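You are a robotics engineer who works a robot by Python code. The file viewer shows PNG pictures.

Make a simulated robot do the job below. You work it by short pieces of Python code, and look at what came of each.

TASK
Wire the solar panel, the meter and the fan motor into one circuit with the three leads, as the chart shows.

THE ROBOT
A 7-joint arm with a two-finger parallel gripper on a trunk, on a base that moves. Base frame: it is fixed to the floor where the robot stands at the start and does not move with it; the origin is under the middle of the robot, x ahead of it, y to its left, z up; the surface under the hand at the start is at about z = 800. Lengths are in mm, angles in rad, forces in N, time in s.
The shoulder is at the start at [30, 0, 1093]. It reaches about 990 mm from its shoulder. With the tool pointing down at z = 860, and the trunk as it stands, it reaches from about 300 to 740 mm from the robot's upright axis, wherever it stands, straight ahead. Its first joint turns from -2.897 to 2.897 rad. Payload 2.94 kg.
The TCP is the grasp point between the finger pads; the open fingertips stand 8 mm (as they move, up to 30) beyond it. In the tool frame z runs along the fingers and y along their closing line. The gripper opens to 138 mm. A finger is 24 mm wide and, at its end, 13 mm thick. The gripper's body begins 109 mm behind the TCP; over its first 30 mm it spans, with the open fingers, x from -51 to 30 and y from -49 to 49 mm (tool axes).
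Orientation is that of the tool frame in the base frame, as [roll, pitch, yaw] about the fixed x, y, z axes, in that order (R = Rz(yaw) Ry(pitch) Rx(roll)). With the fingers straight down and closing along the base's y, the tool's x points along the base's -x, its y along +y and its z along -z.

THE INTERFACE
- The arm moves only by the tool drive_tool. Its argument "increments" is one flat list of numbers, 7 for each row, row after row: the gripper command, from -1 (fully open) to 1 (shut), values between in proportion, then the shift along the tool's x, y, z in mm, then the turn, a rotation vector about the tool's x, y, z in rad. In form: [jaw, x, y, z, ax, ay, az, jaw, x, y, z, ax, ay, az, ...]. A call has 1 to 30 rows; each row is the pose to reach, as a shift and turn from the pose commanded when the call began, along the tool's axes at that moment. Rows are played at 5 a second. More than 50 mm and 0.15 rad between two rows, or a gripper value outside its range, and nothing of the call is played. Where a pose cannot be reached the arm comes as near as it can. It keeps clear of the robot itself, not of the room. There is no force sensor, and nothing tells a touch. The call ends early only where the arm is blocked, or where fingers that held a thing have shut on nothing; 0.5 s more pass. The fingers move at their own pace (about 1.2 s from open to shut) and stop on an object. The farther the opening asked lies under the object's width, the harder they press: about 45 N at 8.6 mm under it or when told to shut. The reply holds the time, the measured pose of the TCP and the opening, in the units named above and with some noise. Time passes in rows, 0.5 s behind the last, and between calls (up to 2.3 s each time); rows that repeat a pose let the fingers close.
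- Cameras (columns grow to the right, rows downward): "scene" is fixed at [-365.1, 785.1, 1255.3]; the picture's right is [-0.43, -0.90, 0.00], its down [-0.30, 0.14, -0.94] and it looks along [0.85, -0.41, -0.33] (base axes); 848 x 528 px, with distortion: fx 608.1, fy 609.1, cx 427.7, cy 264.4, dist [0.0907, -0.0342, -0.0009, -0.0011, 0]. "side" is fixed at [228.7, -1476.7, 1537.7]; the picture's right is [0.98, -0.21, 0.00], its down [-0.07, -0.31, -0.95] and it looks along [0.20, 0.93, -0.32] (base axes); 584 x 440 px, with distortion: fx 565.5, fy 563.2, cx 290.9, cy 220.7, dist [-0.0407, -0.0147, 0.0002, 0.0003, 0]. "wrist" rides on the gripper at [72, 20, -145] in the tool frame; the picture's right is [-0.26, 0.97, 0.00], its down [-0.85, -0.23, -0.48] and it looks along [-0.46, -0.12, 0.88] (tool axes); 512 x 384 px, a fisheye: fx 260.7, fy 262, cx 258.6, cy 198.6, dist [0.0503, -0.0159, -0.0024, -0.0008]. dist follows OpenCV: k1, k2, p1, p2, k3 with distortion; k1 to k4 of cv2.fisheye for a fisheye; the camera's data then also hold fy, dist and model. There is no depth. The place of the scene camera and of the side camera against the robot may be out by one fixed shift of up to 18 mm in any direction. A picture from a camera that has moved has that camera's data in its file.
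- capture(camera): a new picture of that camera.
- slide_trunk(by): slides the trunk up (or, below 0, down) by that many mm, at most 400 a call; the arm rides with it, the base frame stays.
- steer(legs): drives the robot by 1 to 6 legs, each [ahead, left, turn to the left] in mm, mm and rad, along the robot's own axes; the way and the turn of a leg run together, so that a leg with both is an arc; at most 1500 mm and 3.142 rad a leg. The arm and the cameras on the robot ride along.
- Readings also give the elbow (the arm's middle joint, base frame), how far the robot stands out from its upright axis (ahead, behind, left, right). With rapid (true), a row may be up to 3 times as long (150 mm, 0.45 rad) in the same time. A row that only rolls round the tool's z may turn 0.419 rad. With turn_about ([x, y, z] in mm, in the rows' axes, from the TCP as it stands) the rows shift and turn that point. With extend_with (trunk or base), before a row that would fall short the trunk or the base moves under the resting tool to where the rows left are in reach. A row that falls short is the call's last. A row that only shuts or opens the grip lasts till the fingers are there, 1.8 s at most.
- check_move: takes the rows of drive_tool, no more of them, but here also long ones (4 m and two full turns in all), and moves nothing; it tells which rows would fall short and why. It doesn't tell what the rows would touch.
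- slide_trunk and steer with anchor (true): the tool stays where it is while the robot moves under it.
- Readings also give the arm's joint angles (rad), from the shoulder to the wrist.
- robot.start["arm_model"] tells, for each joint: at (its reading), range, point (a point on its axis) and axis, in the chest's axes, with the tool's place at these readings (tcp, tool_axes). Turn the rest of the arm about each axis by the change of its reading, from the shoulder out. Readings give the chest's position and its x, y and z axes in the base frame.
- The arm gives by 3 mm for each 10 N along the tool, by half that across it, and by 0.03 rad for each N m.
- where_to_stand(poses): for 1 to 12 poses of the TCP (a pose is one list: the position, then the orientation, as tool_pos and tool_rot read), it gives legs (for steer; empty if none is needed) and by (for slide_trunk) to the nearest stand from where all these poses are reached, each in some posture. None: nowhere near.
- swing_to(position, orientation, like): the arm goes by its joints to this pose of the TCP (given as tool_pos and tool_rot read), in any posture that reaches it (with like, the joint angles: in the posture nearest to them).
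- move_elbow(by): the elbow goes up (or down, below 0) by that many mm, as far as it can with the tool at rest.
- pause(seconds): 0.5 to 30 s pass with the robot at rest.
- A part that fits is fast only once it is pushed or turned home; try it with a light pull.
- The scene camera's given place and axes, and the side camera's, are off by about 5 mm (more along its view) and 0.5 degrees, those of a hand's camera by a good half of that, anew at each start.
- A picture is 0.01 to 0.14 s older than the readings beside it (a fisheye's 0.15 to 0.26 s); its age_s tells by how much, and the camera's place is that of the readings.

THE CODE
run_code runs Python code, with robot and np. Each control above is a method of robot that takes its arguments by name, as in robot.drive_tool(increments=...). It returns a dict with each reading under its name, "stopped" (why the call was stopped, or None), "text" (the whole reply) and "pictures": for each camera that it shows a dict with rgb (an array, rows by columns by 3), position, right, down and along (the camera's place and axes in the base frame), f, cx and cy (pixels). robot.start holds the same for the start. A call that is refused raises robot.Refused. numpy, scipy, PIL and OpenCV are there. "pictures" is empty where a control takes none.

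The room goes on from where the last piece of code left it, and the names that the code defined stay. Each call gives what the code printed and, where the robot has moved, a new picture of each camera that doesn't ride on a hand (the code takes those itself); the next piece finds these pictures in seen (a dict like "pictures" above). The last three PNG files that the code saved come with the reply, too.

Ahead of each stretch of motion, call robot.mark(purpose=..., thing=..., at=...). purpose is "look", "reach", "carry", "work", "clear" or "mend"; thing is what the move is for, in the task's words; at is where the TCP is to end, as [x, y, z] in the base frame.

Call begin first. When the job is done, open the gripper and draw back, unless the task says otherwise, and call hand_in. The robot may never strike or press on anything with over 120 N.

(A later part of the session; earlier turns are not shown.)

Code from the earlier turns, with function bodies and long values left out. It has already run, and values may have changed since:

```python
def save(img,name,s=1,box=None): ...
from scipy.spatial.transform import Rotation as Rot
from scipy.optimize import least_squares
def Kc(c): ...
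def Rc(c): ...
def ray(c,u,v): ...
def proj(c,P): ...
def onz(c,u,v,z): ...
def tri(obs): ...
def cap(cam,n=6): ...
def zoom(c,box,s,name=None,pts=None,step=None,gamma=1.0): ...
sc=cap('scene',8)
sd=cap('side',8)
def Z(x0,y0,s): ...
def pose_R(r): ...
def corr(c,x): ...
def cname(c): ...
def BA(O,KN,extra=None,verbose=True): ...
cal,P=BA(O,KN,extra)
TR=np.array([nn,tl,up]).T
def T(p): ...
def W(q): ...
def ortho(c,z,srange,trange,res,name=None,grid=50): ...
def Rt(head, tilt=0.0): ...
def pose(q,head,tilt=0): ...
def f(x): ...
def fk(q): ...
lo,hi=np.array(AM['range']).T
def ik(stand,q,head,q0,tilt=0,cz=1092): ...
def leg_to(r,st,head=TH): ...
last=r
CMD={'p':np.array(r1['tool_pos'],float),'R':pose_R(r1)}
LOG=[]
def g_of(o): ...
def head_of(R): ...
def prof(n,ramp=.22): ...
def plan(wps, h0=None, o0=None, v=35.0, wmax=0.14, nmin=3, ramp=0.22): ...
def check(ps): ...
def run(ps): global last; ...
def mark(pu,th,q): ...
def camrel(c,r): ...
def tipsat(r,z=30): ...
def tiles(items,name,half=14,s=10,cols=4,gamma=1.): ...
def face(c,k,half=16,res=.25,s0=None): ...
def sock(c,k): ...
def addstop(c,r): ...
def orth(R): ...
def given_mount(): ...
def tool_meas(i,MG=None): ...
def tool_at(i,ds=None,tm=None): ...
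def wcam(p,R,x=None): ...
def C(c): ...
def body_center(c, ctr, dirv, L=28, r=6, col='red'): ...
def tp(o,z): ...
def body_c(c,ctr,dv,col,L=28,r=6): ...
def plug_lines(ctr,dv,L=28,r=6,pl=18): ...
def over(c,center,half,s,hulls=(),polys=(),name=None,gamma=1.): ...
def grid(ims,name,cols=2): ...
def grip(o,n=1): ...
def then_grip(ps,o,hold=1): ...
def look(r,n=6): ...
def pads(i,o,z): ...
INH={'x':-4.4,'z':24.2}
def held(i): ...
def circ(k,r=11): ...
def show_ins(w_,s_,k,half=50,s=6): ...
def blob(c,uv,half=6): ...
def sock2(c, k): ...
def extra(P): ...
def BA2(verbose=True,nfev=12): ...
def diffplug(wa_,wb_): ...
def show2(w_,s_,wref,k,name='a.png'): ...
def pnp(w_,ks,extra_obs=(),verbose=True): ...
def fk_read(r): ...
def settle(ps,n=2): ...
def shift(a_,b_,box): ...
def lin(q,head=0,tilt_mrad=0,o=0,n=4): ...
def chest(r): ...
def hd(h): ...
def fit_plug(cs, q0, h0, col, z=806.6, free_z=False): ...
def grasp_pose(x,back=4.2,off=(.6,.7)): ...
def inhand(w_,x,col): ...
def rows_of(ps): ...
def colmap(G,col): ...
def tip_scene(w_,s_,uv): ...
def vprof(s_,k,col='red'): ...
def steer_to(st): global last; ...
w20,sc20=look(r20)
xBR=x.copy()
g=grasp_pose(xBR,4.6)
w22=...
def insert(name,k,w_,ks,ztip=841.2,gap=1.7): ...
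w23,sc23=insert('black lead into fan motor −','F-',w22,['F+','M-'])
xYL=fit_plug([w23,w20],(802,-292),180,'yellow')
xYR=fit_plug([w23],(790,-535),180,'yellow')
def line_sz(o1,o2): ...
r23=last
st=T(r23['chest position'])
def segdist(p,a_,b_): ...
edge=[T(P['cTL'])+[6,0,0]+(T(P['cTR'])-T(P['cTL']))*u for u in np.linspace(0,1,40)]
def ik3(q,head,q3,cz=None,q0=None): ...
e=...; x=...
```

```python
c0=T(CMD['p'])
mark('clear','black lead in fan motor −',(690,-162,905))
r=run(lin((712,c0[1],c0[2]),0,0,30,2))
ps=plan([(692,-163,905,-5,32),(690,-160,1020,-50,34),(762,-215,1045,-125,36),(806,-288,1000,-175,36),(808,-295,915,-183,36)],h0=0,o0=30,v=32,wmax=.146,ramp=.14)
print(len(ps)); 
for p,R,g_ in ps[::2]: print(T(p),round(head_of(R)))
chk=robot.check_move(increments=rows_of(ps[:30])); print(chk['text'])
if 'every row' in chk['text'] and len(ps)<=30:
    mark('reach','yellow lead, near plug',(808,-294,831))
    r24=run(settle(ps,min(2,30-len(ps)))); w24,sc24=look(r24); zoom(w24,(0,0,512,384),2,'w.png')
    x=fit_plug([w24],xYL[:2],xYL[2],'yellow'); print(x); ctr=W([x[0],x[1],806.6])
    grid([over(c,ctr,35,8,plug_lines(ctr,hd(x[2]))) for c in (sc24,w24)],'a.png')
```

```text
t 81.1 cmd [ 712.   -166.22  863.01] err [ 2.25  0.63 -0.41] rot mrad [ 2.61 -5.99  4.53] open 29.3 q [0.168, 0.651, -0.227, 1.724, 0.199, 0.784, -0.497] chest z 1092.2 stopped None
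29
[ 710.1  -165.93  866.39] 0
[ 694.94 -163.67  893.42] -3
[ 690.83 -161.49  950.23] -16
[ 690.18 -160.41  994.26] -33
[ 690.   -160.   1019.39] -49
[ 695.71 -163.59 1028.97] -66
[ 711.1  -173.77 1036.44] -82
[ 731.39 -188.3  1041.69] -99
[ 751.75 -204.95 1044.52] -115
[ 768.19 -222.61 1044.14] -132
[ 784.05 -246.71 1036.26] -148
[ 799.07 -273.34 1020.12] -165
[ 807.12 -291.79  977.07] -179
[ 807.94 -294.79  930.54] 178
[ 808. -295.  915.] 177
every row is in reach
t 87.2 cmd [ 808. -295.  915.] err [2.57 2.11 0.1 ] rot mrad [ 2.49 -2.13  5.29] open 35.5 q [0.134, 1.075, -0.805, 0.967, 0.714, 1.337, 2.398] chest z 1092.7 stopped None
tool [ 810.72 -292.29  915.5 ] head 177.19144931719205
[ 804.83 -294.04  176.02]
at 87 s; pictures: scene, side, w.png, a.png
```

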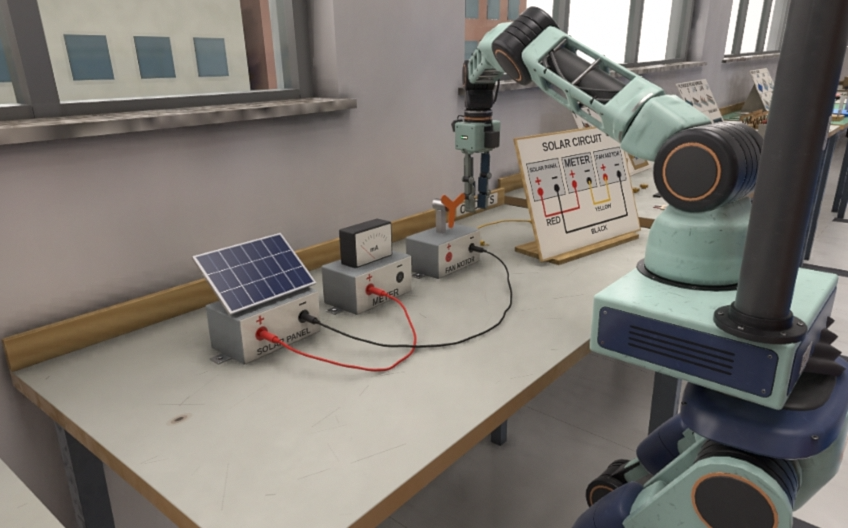

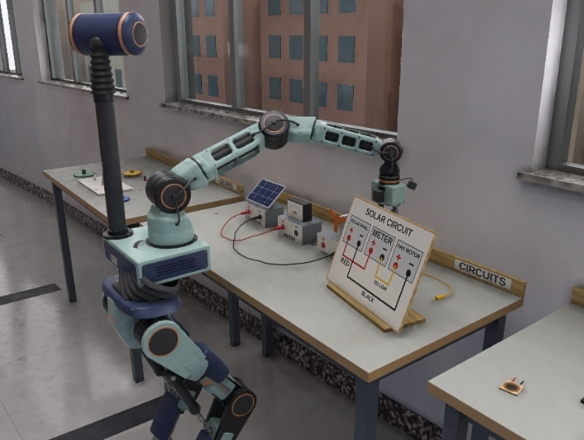

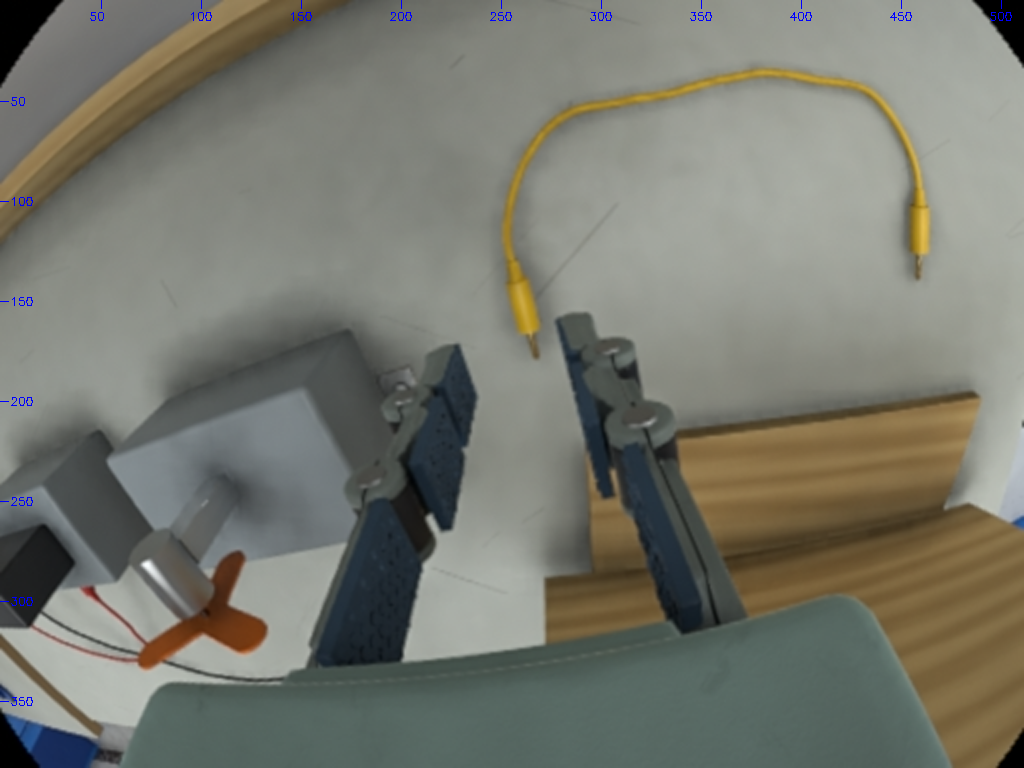

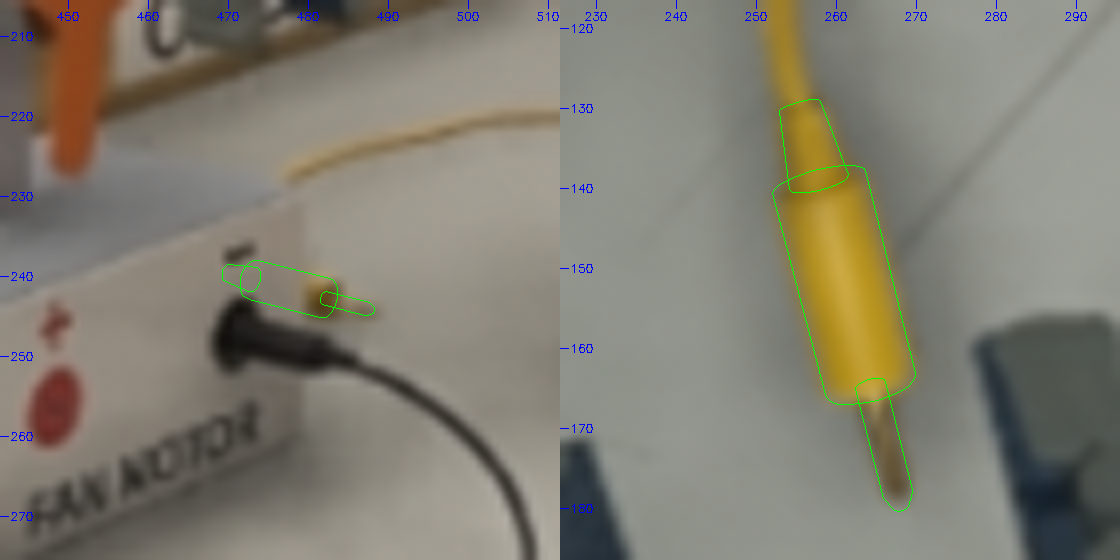

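```python
xYL=np.array([804.7,-294.2,176.1]); g=grasp_pose(xYL,4.4,(2.3,2.1))
r=run(plan([(g[0],g[1],831.4,xYL[2]-360,30)],h0=-183,o0=36,v=20,ramp=.35))
if not r['stopped'] and abs(LOG[-1][1][2])<2:
    r25=run(grip(0)); w25,sc25=look(r25)
    q=inhand(w25,xYL,'yellow'); INH.update(x=q[0],z=q[2]); c_,d_=held(w25['stop'])
    grid([over(w25,c_,30,10,plug_lines(c_,d_),gamma=.7),over(sc25,c_,30,10,plug_lines(c_,d_),gamma=.8)],'a.png')
# cable length
pts=[T(onz(C(w24),u/2,v/2,803)) for u,v in [(514,260),(508,230),(514,185),(535,142),(575,110),(660,95),(760,73),(860,86),(895,120),(918,187)]]
print(np.array(pts),np.linalg.norm(np.diff(pts,axis=0),axis=1).sum())
ortho(sc24,803,(350,780),(-330,400),.6,'b.png');
```

```text
t 89.1 cmd [ 806.79 -296.6   831.4 ] err [-0.09  2.96 -0.3 ] rot mrad [-4.12 -7.74  1.98] open 29.3 q [0.134, 1.166, -0.757, 1.038, 0.752, 1.18, 2.377] chest z 1092.7 stopped None
t 90.1 cmd [ 806.79 -296.6   831.4 ] err [-0.09  2.96 -0.3 ] rot mrad [-4.12 -7.74  1.98] open 11.8 q [0.134, 1.164, -0.757, 1.038, 0.752, 1.18, 2.377] chest z 1092.7 stopped None
tool [ 806.76 -294.2   831.68] head 176.2120804562698
in hand [-2.24  0.07 24.86]
[[ 827.32 -296.76  803.  ]
 [ 842.75 -298.62  803.  ]
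 [ 862.98 -308.24  803.  ]
 [ 879.73 -324.02  803.  ]
 [ 889.   -346.51  803.  ]
 [ 885.93 -387.95  803.  ]
 [ 886.96 -441.64  803.  ]
 [ 873.03 -500.17  803.  ]
 [ 852.29 -520.86  803.  ]
 [ 812.44 -532.95  803.  ]] 311.6435237178422
at 90 s; pictures: scene, side, a.png, b.png
```

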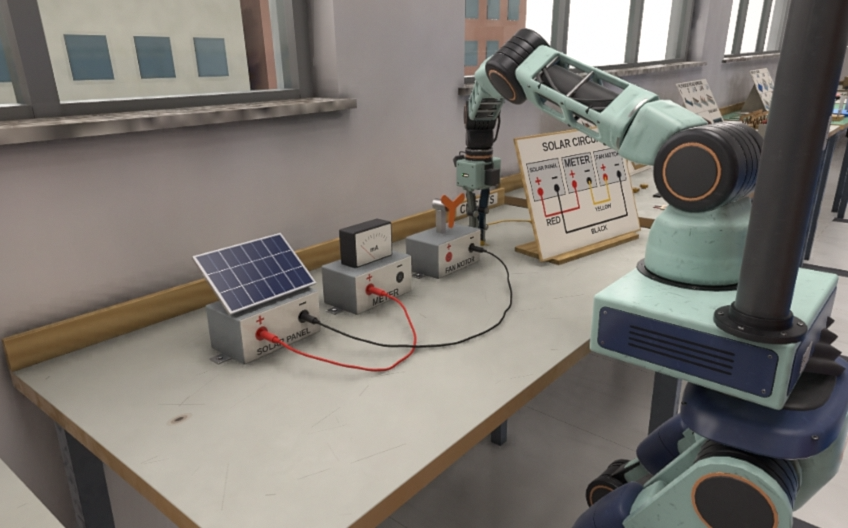

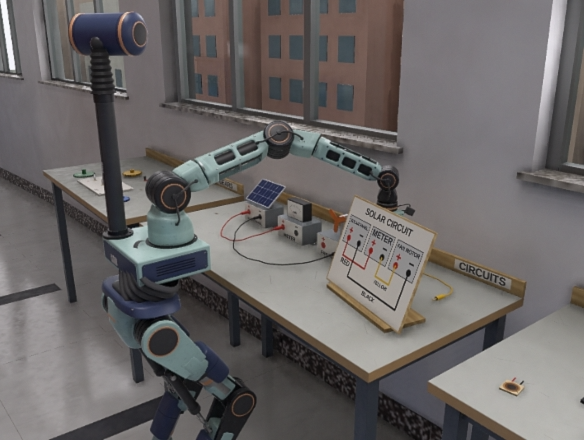

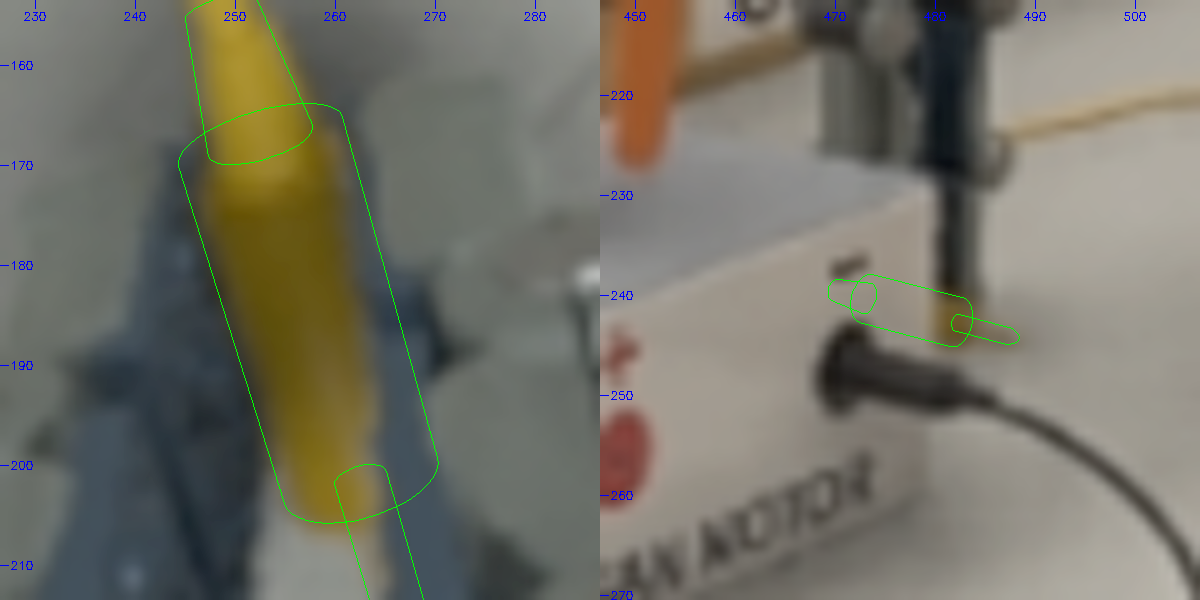

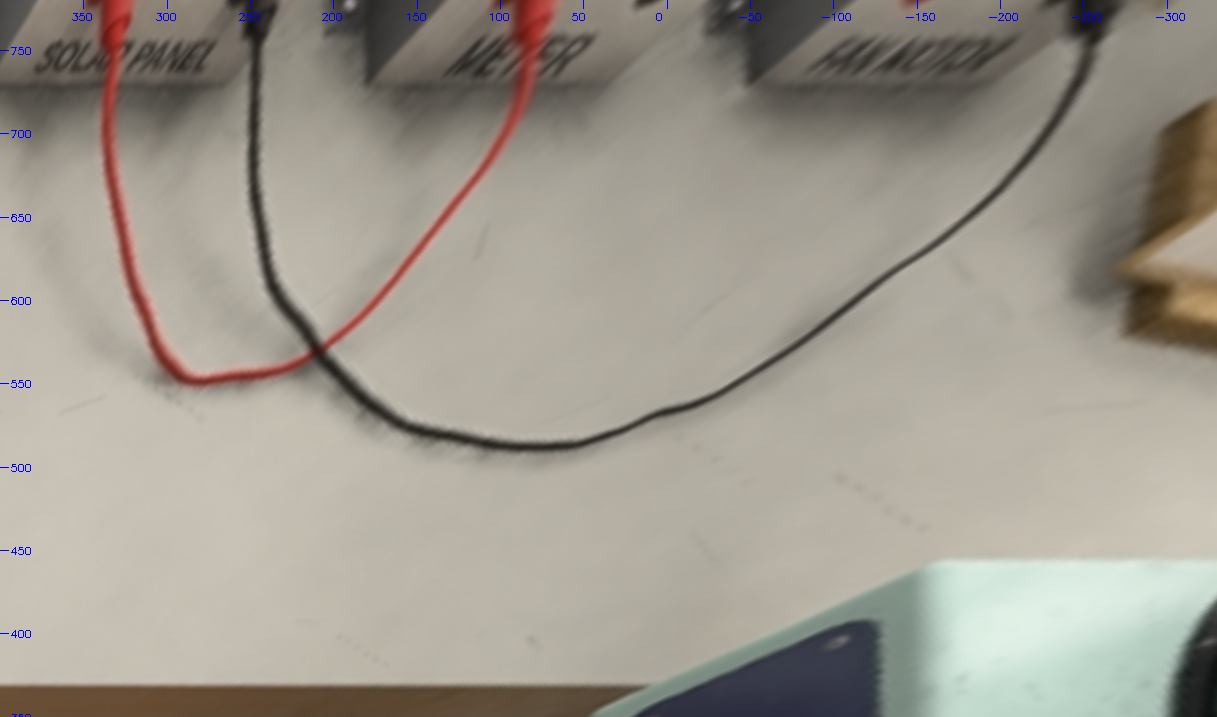

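```python
INH.update(x=-3.2)
ps=plan([(803,-294,980,-184,0),(776,-270,1150,-182,0),(715,-228,1255,-180,0)],h0=-184,v=28,ramp=.35)
chk=robot.check_move(increments=rows_of(ps[:30])); print(len(ps),chk['text'])
if 'every row' in chk['text']:
    mark('carry','yellow lead to fan motor +',(713,-86,864))
    r26=run(ps); w26,sc26=look(r26); sd26=cap('side',6)
    zoom(sc26,(380,0,620,280),4,'a.png'); zoom(sd26,(290,50,470,290),5,'b.png'); zoom(w26,(0,0,512,384),2,'w.png')
```

```text
25 every row is in reach
t 95.6 cmd [ 715. -228. 1255.] err [-1.4   1.17  1.1 ] rot mrad [-4.59 -3.    0.92] open 11.8 q [0.105, 0.639, -0.887, 0.691, 0.522, 1.953, 2.473] chest z 1092.4 stopped None
tool [ 713.58 -226.93 1256.02] head -179.9705790657885
at 100 s; pictures: scene, side, a.png, b.png, w.png
```

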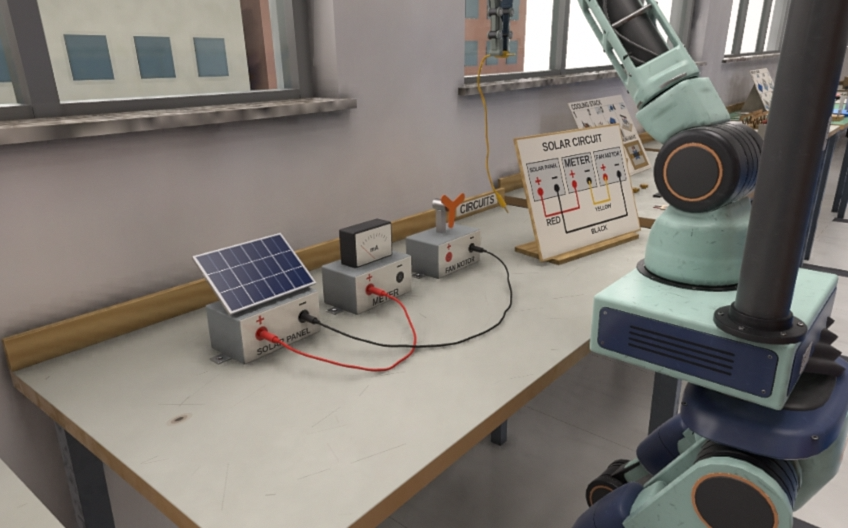

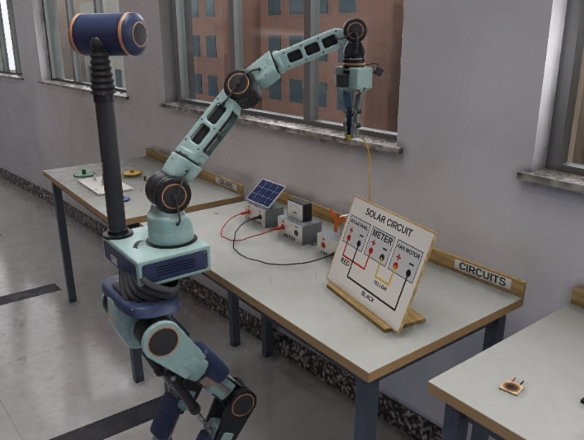

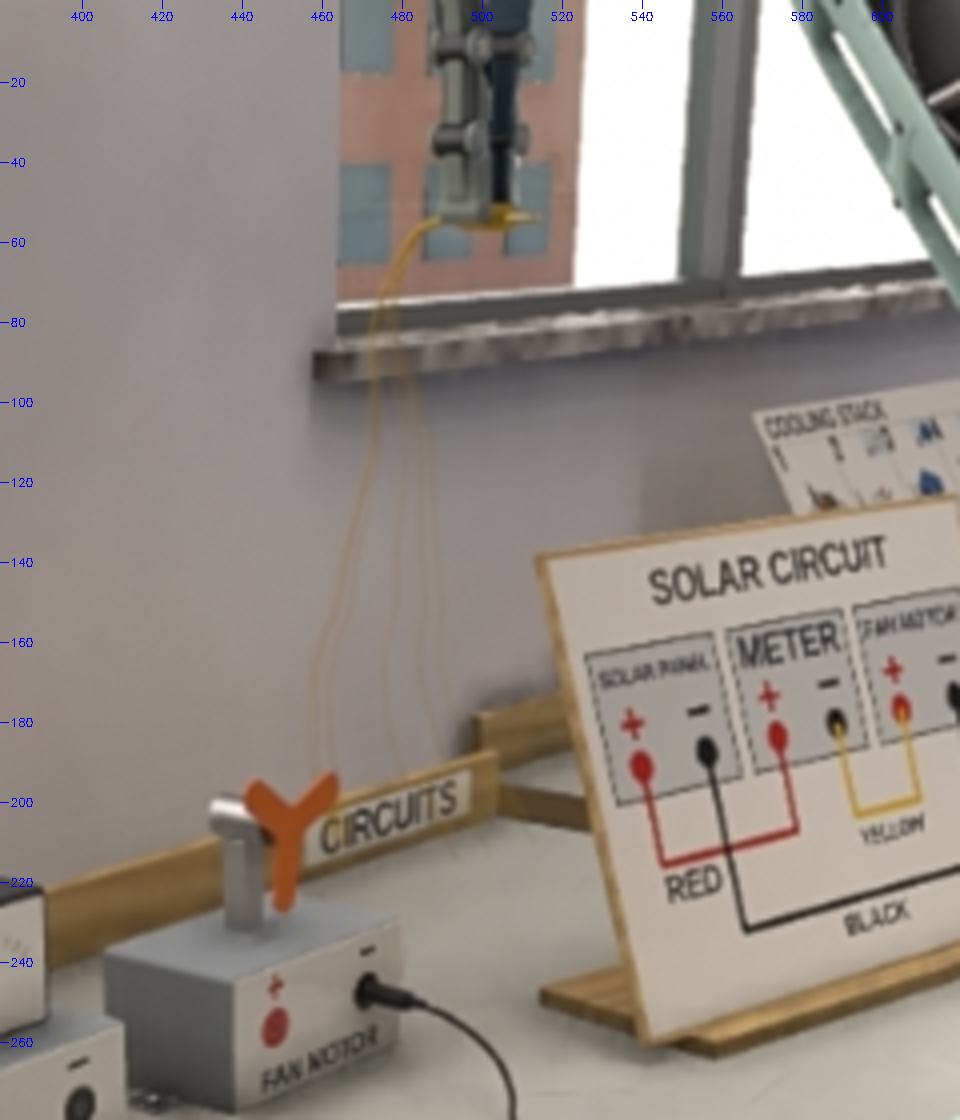

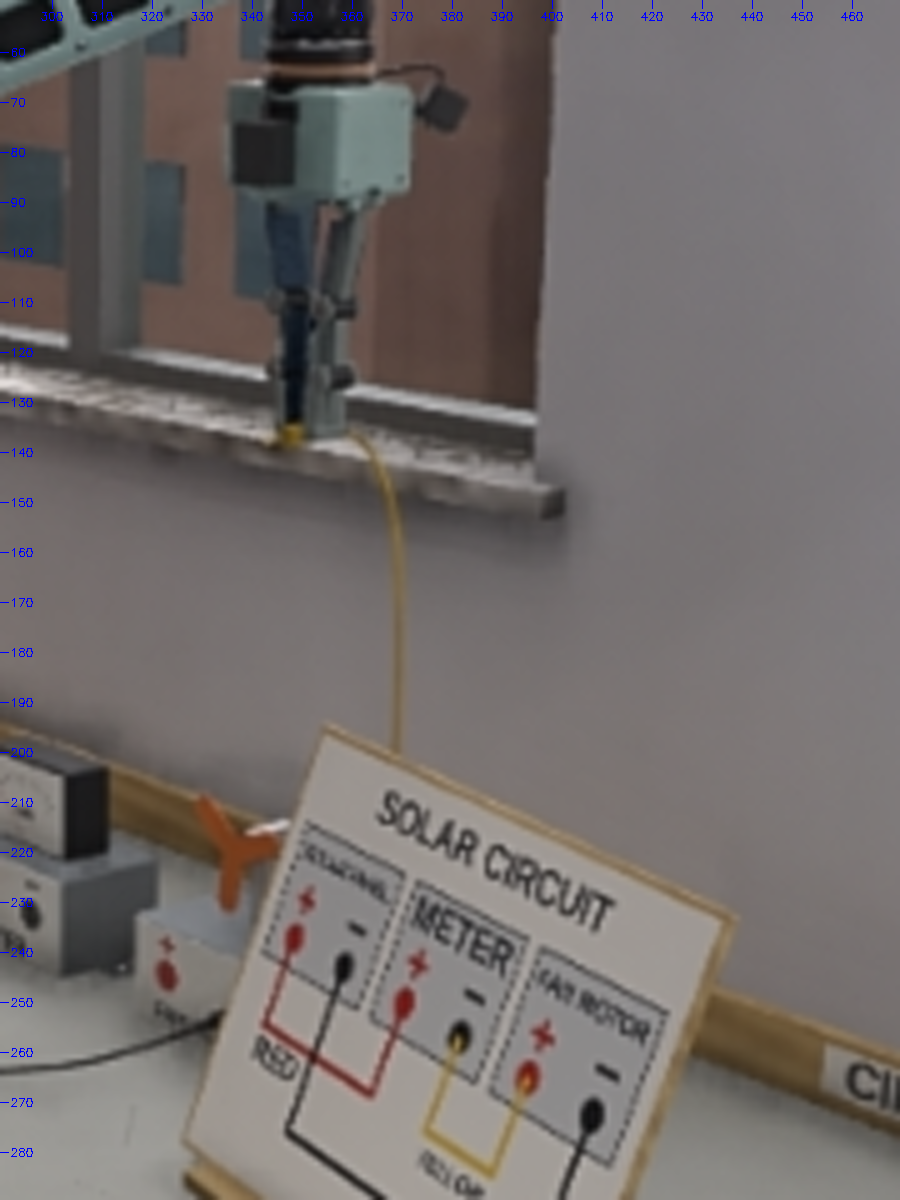

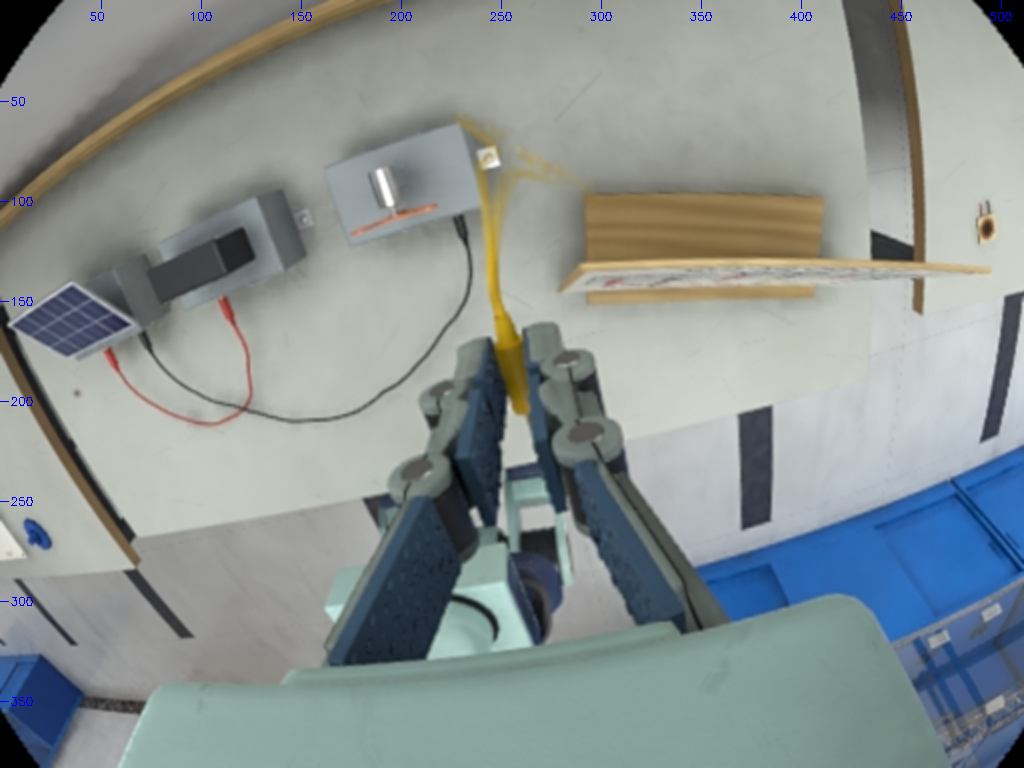

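```python
fr=[robot.capture(camera='scene')['pictures']['scene'] for i in range(6)]
fw=[robot.capture(camera='wrist')['pictures']['wrist'] for i in range(3)]
grid([zoom(c,(430,30,540,240),3) for c in fr[:4]]+[zoom(c,(430,30,540,240),3) for c in fr[4:]],'a.png',3)
grid([zoom(c,(190,40,310,180),3.3) for c in fw],'w.png',3)
```

```text
at 104 s; pictures: a.png, w.png
```

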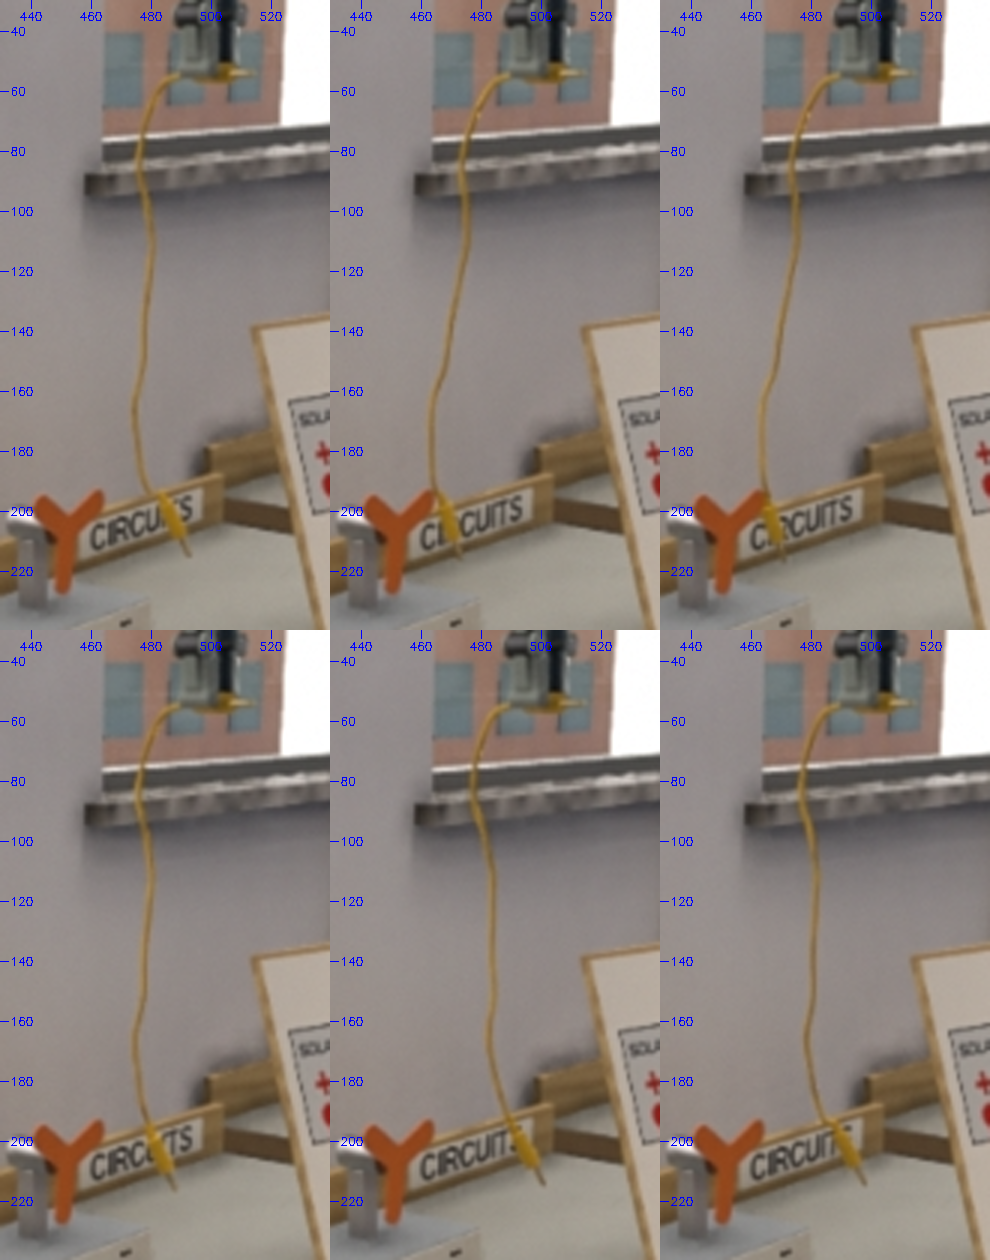

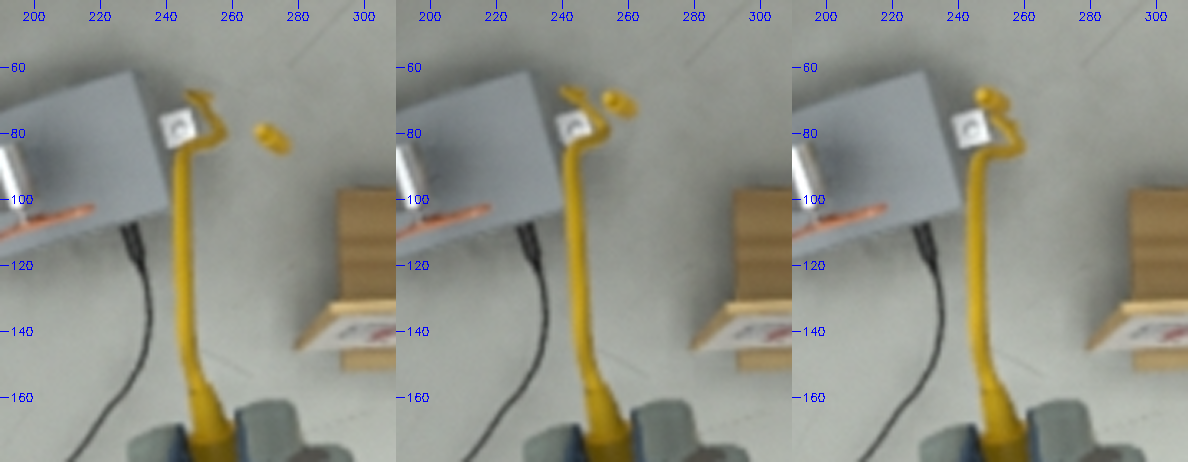

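```python
print(T(tri([(C(sc26),485,215),(C(w26),263,76)])[0]))
ps=plan([(656,-200,1255,-172,0),(596,-147,1248,-140,0),(603,-74,1225,-72,0),(650,5,1172,-12,0),(640,-10,1120,-4,0),(608,-75,1020,0,0)],h0=-180,v=22,wmax=.145,ramp=.14)
print(len(ps)); sub=[ps[i] for i in np.linspace(0,len(ps)-1,30).round().astype(int)]
chk=robot.check_move(increments=rows_of(sub)); print(chk['text'])
if 'every row' in chk['text']:
    r27=run(ps); w27,sc27=look(r27,1)
    zoom(sc27,(340,140,580,380),4,'a.png'); zoom(w27,(0,0,512,384),2,'w.png')
```

```text
[ 767.02 -256.87  886.24]
36
every row is in reach
t 110.7 cmd [ 602.94  -74.4  1225.16] err [-0.45  1.81 -0.36] rot mrad [ 1.1  -3.42  5.81] open 11.8 q [-0.525, -0.007, -0.731, 1.546, 0.0, 1.597, 1.051] chest z 1092.0 stopped None
t 115.0 cmd [ 608.  -75. 1020.] err [-0.06  1.12 -1.2 ] rot mrad [-0.59 -7.    0.52] open 11.8 q [-0.475, 0.136, -0.731, 2.025, 0.105, 1.014, -0.309] chest z 1091.9 stopped None
tool [ 608.12  -73.91 1018.89] head 0.020951839763567036
at 115 s; pictures: scene, side, a.png, w.png
```

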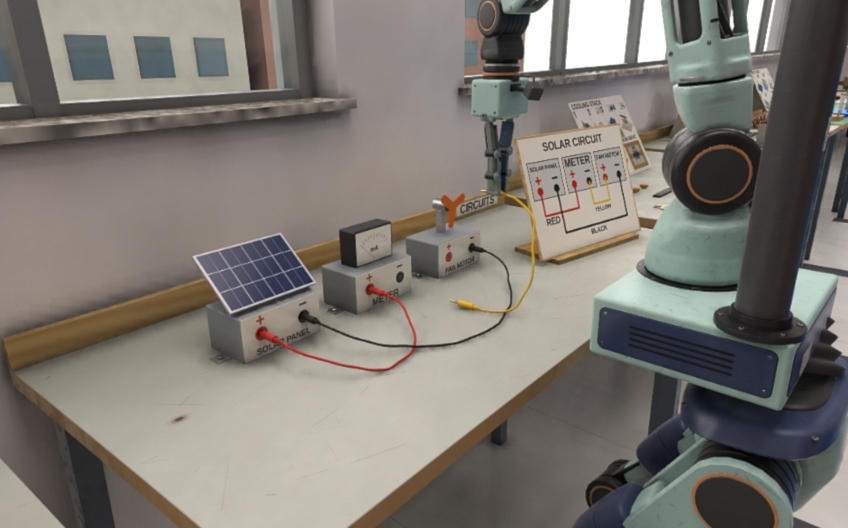

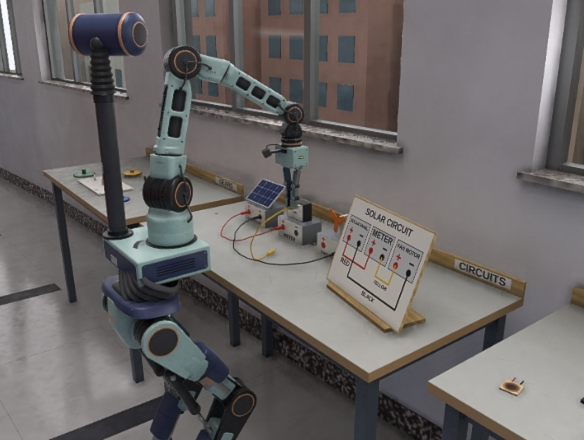

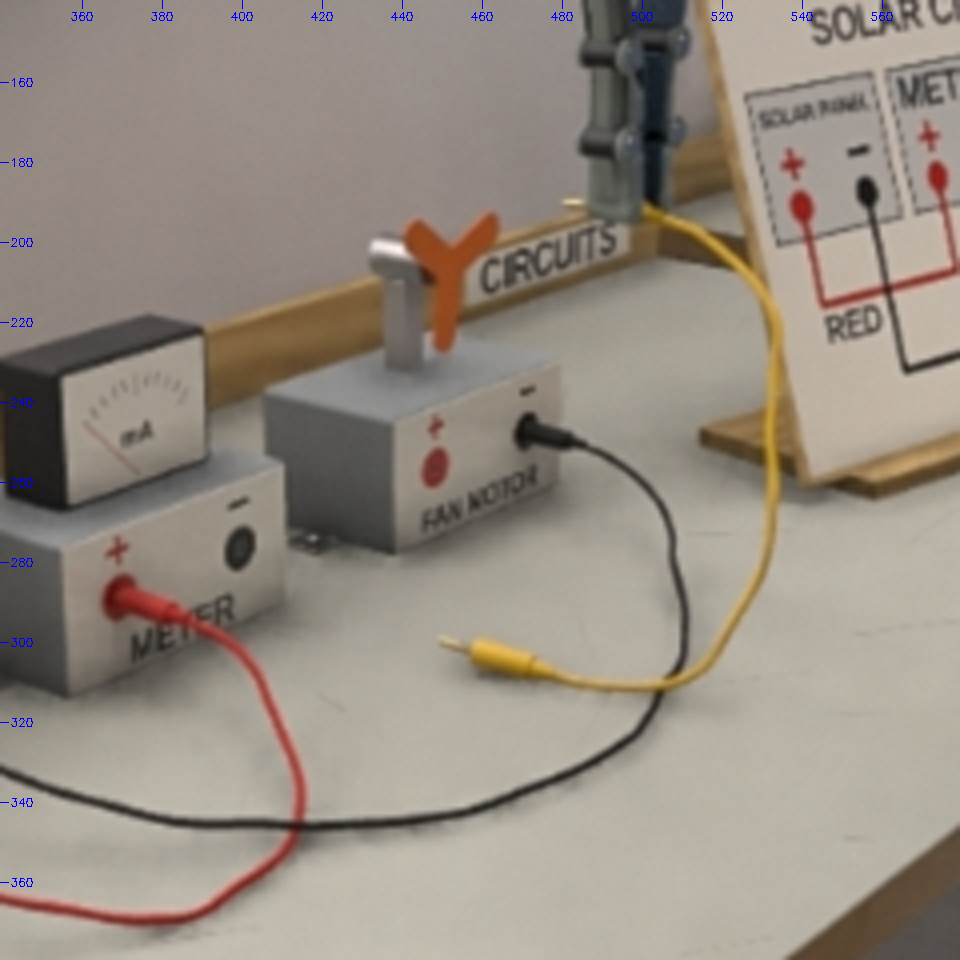

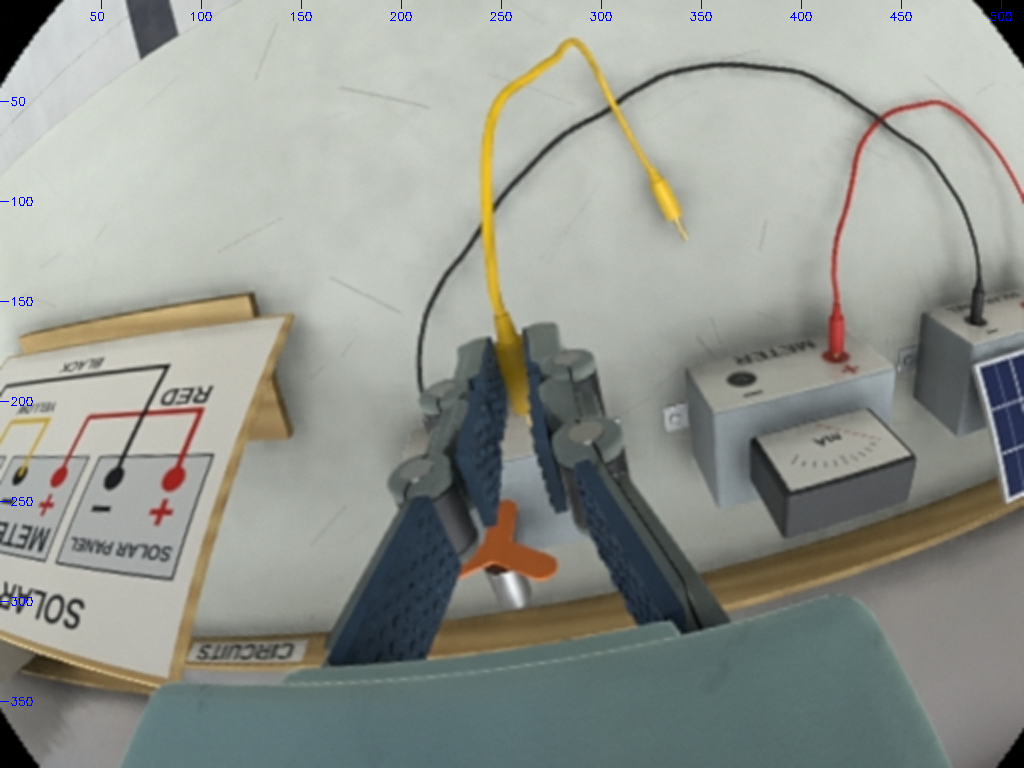

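```python
r28=run(settle(plan([(620,-88,920,0,0),(640,-86.7,865.5,0,0)],h0=0,v=22,ramp=.3),2)); w28,sc28=look(r28,5)
pnp(w28,['F+','M-'])
show_ins(w28,sc28,'F+',62,5); zoom(w28,(0,0,512,384),2,'w.png'); c2,d2=held(w28['stop'])
grid([over(w28,c2,30,10,gamma=.8),over(w28,c2,30,10,plug_lines(c2,d2),gamma=.8),over(sc28,c2+d2*15,20,15,gamma=.8),over(sc28,c2+d2*15,20,15,plug_lines(c2,d2),gamma=.8)],'b.png')
```

```text
t 117.6 cmd [640.  -86.7 865.5] err [0.62 0.1  0.1 ] rot mrad [-0.59 -7.    0.52] open 11.8 q [-0.264, 0.522, -0.574, 2.063, 0.447, 0.674, -0.606] chest z 1092.3 stopped None
tool [641.22 -86.2  865.75] head -0.0306078671899054
pnp tool [641.92 -85.78 865.93] ds [0.7  0.42 0.18] [-0.41 -0.55  1.06] rot [-0.85 -6.85  0.52] res 0.1 
 tip [677.29 -85.78 841.31] front [659.29 -85.79 841.18]
tip [677.29 -85.78 841.31] socket [731.09 -85.66 839.38]
at 118 s; pictures: scene, side, a.png, w.png, b.png
```

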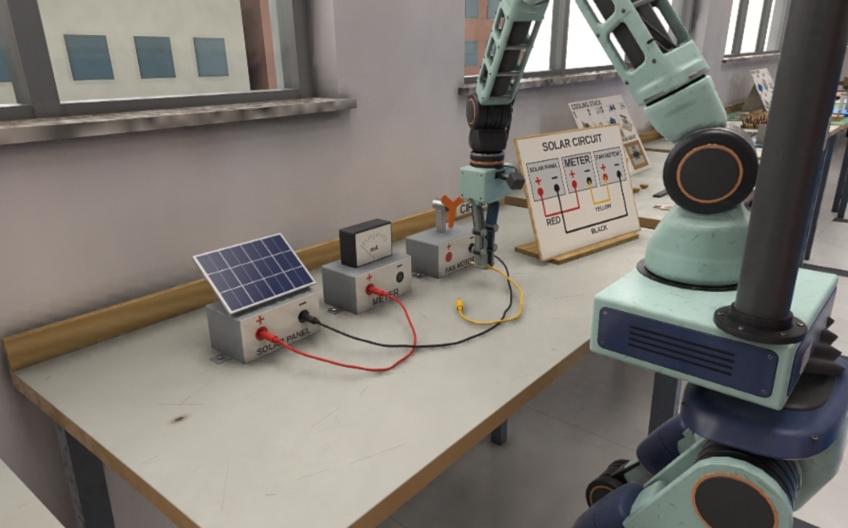

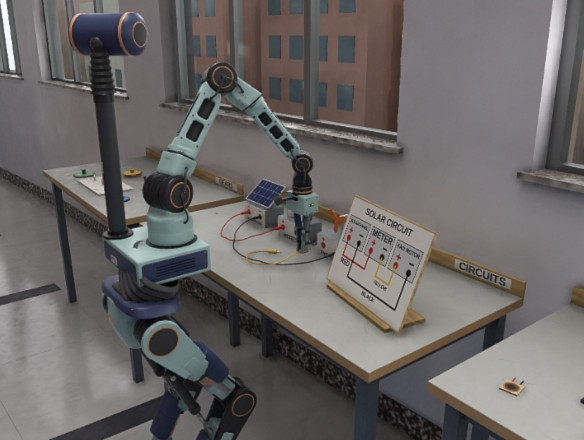

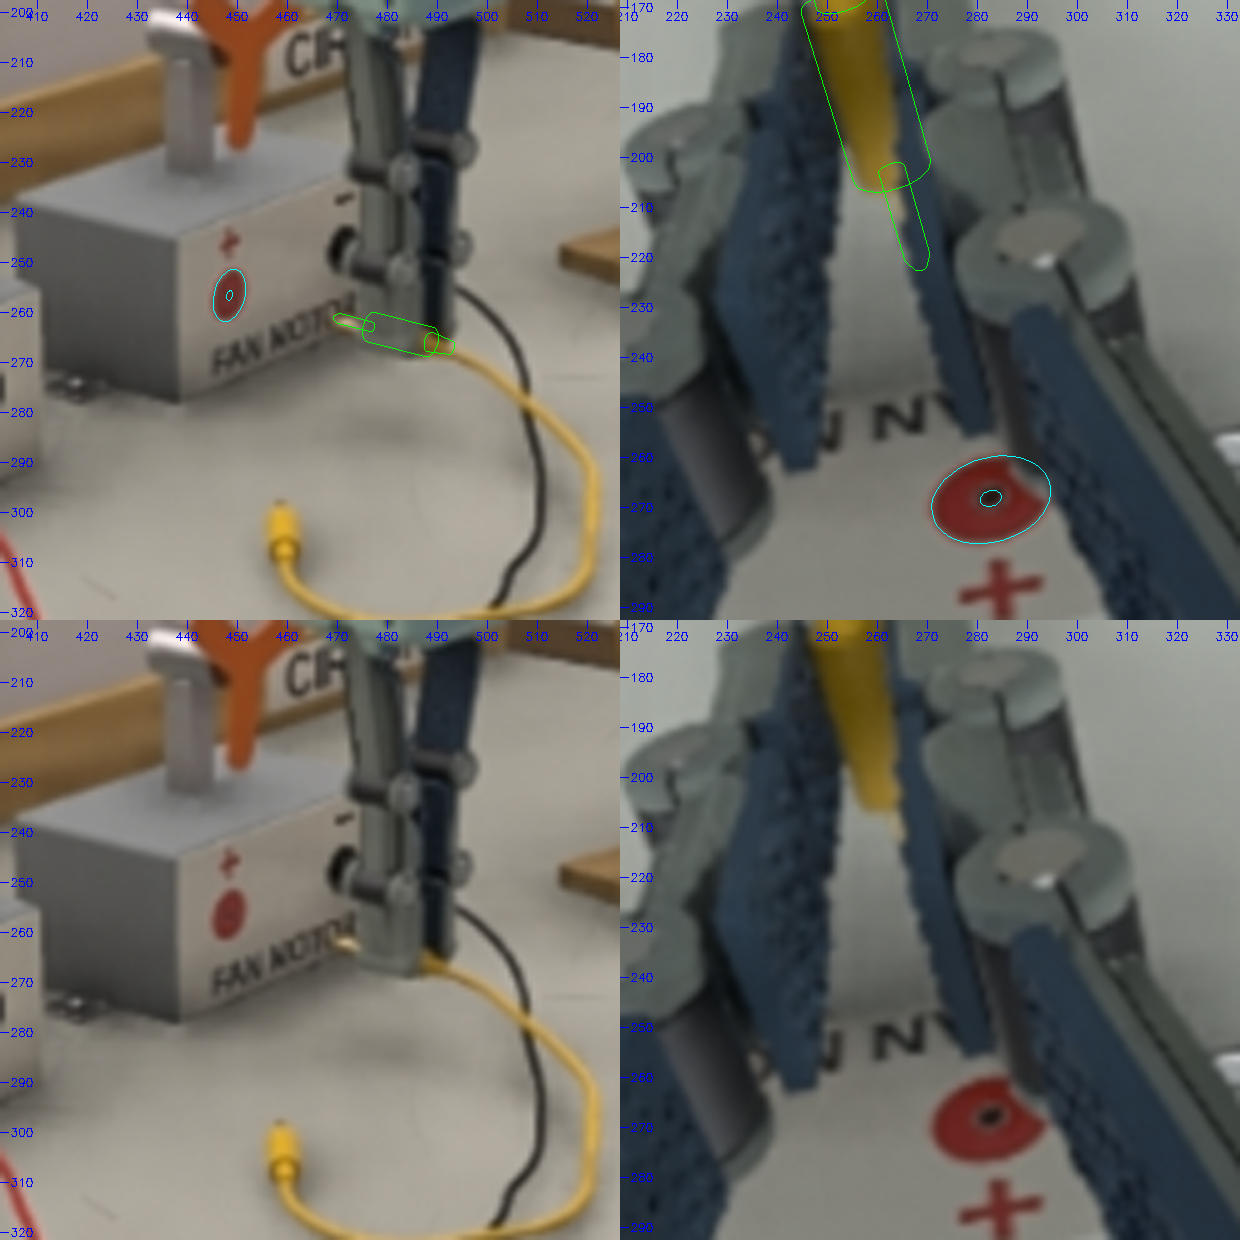

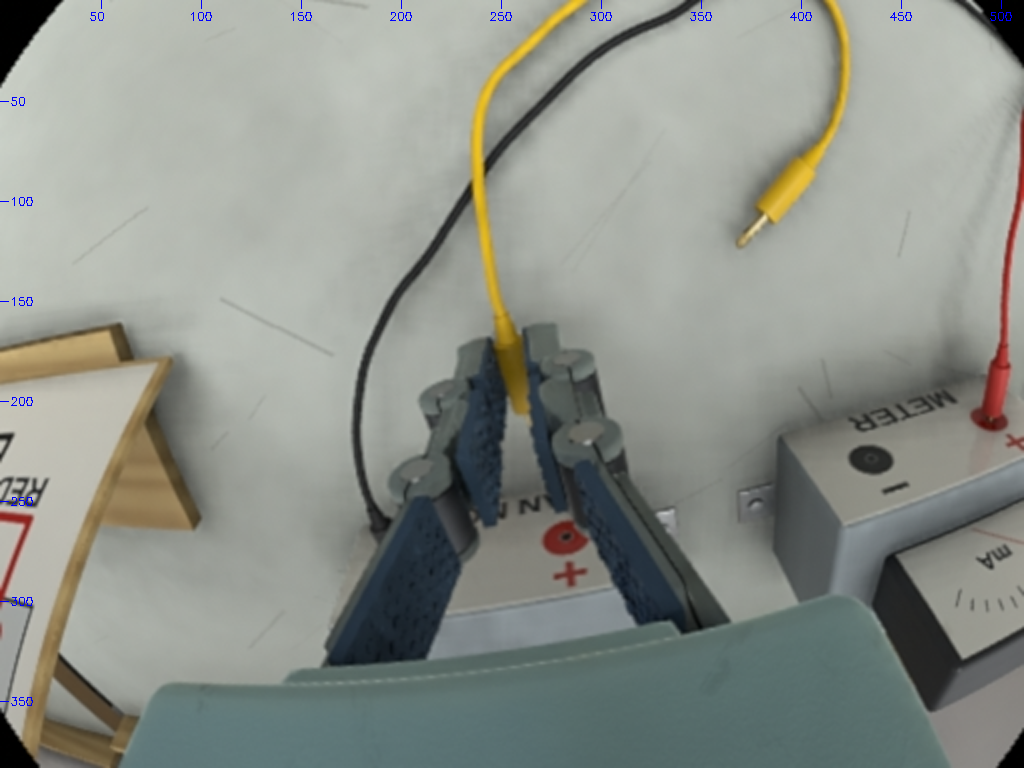

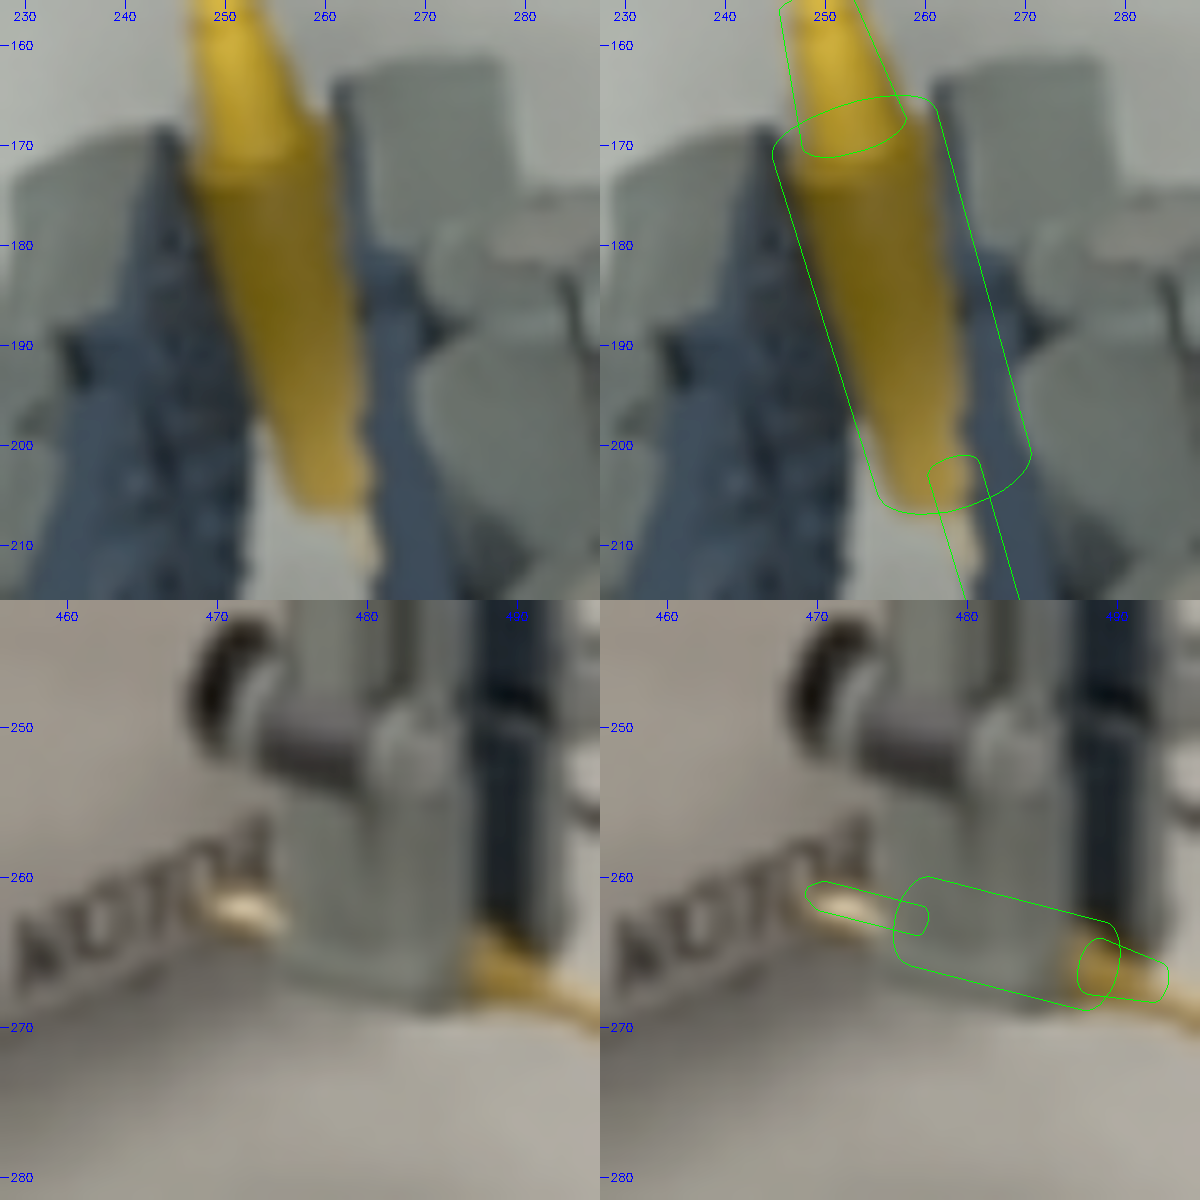

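```python
_look=look
def look(r,n=3): return _look(r,n)
w29,sc29=insert('yellow lead into fan motor +','F+',w28,['M-'],ztip=840.8,gap=.8)
show2(w29,sc29,w28,'F+'); zoom(w29,(0,0,512,384),2,'w.png');
```

```text
home cmd 710.9983752062036 -86.57451395926844 865.4938496275778
t 120.0 cmd [701.   -86.57 865.49] err [-0.8   0.53  0.11] rot mrad [-1.59 -2.    1.52] open 11.8 q [-0.234, 0.637, -0.546, 1.848, 0.452, 0.78, -0.553] chest z 1092.3 stopped None
chest [ 197.79    6.22 1092.3 ] [  -0.31    0.03 1000.  ]
t 121.6 cmd [718.   -86.57 865.29] err [-7.32  0.33  0.11] rot mrad [-0.4  14.   -0.48] open 11.8 q [-0.223, 0.66, -0.536, 1.808, 0.456, 0.792, -0.548] chest z 1092.6 stopped None
chest [ 197.04    7.45 1092.6 ] [  -1.47   -0.09 1000.  ]
tool [711.33 -85.74 865.47] head -0.0017165262892655025
pnp tool [711.62 -85.28 865.97] ds [0.28 0.46 0.5 ] [ 1.4  -0.28 -2.15] rot [ 1.07 -6.03 -2.18] res 0.1 
 tip [746.97 -85.33 841.32] front [728.97 -85.29 841.21]
t 122.7 cmd [707.27 -86.57 865.49] err [ 3.13  0.46 -0.29] rot mrad [ -3.59 -13.     0.5 ] open 11.8 q [-0.227, 0.649, -0.538, 1.824, 0.456, 0.778, -0.548] chest z 1092.4 stopped None
chest [ 199.14    6.04 1092.4 ] [   0.59   -0.16 1000.  ]
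tool [710.76 -85.52 865.44] head 0.045070047427943724
pnp tool [711.28 -85.31 865.9 ] ds [0.52 0.21 0.45] [ 1.18 -0.36 -4.73] rot [ -2.57 -13.89  -3.97] res 0.1 
 tip [746.82 -85.51 841.52] front [728.82 -85.44 841.27]
tip [746.82 -85.51 841.52] socket [731.09 -85.66 839.38]
at 123 s; pictures: scene, side, a.png, w.png
```

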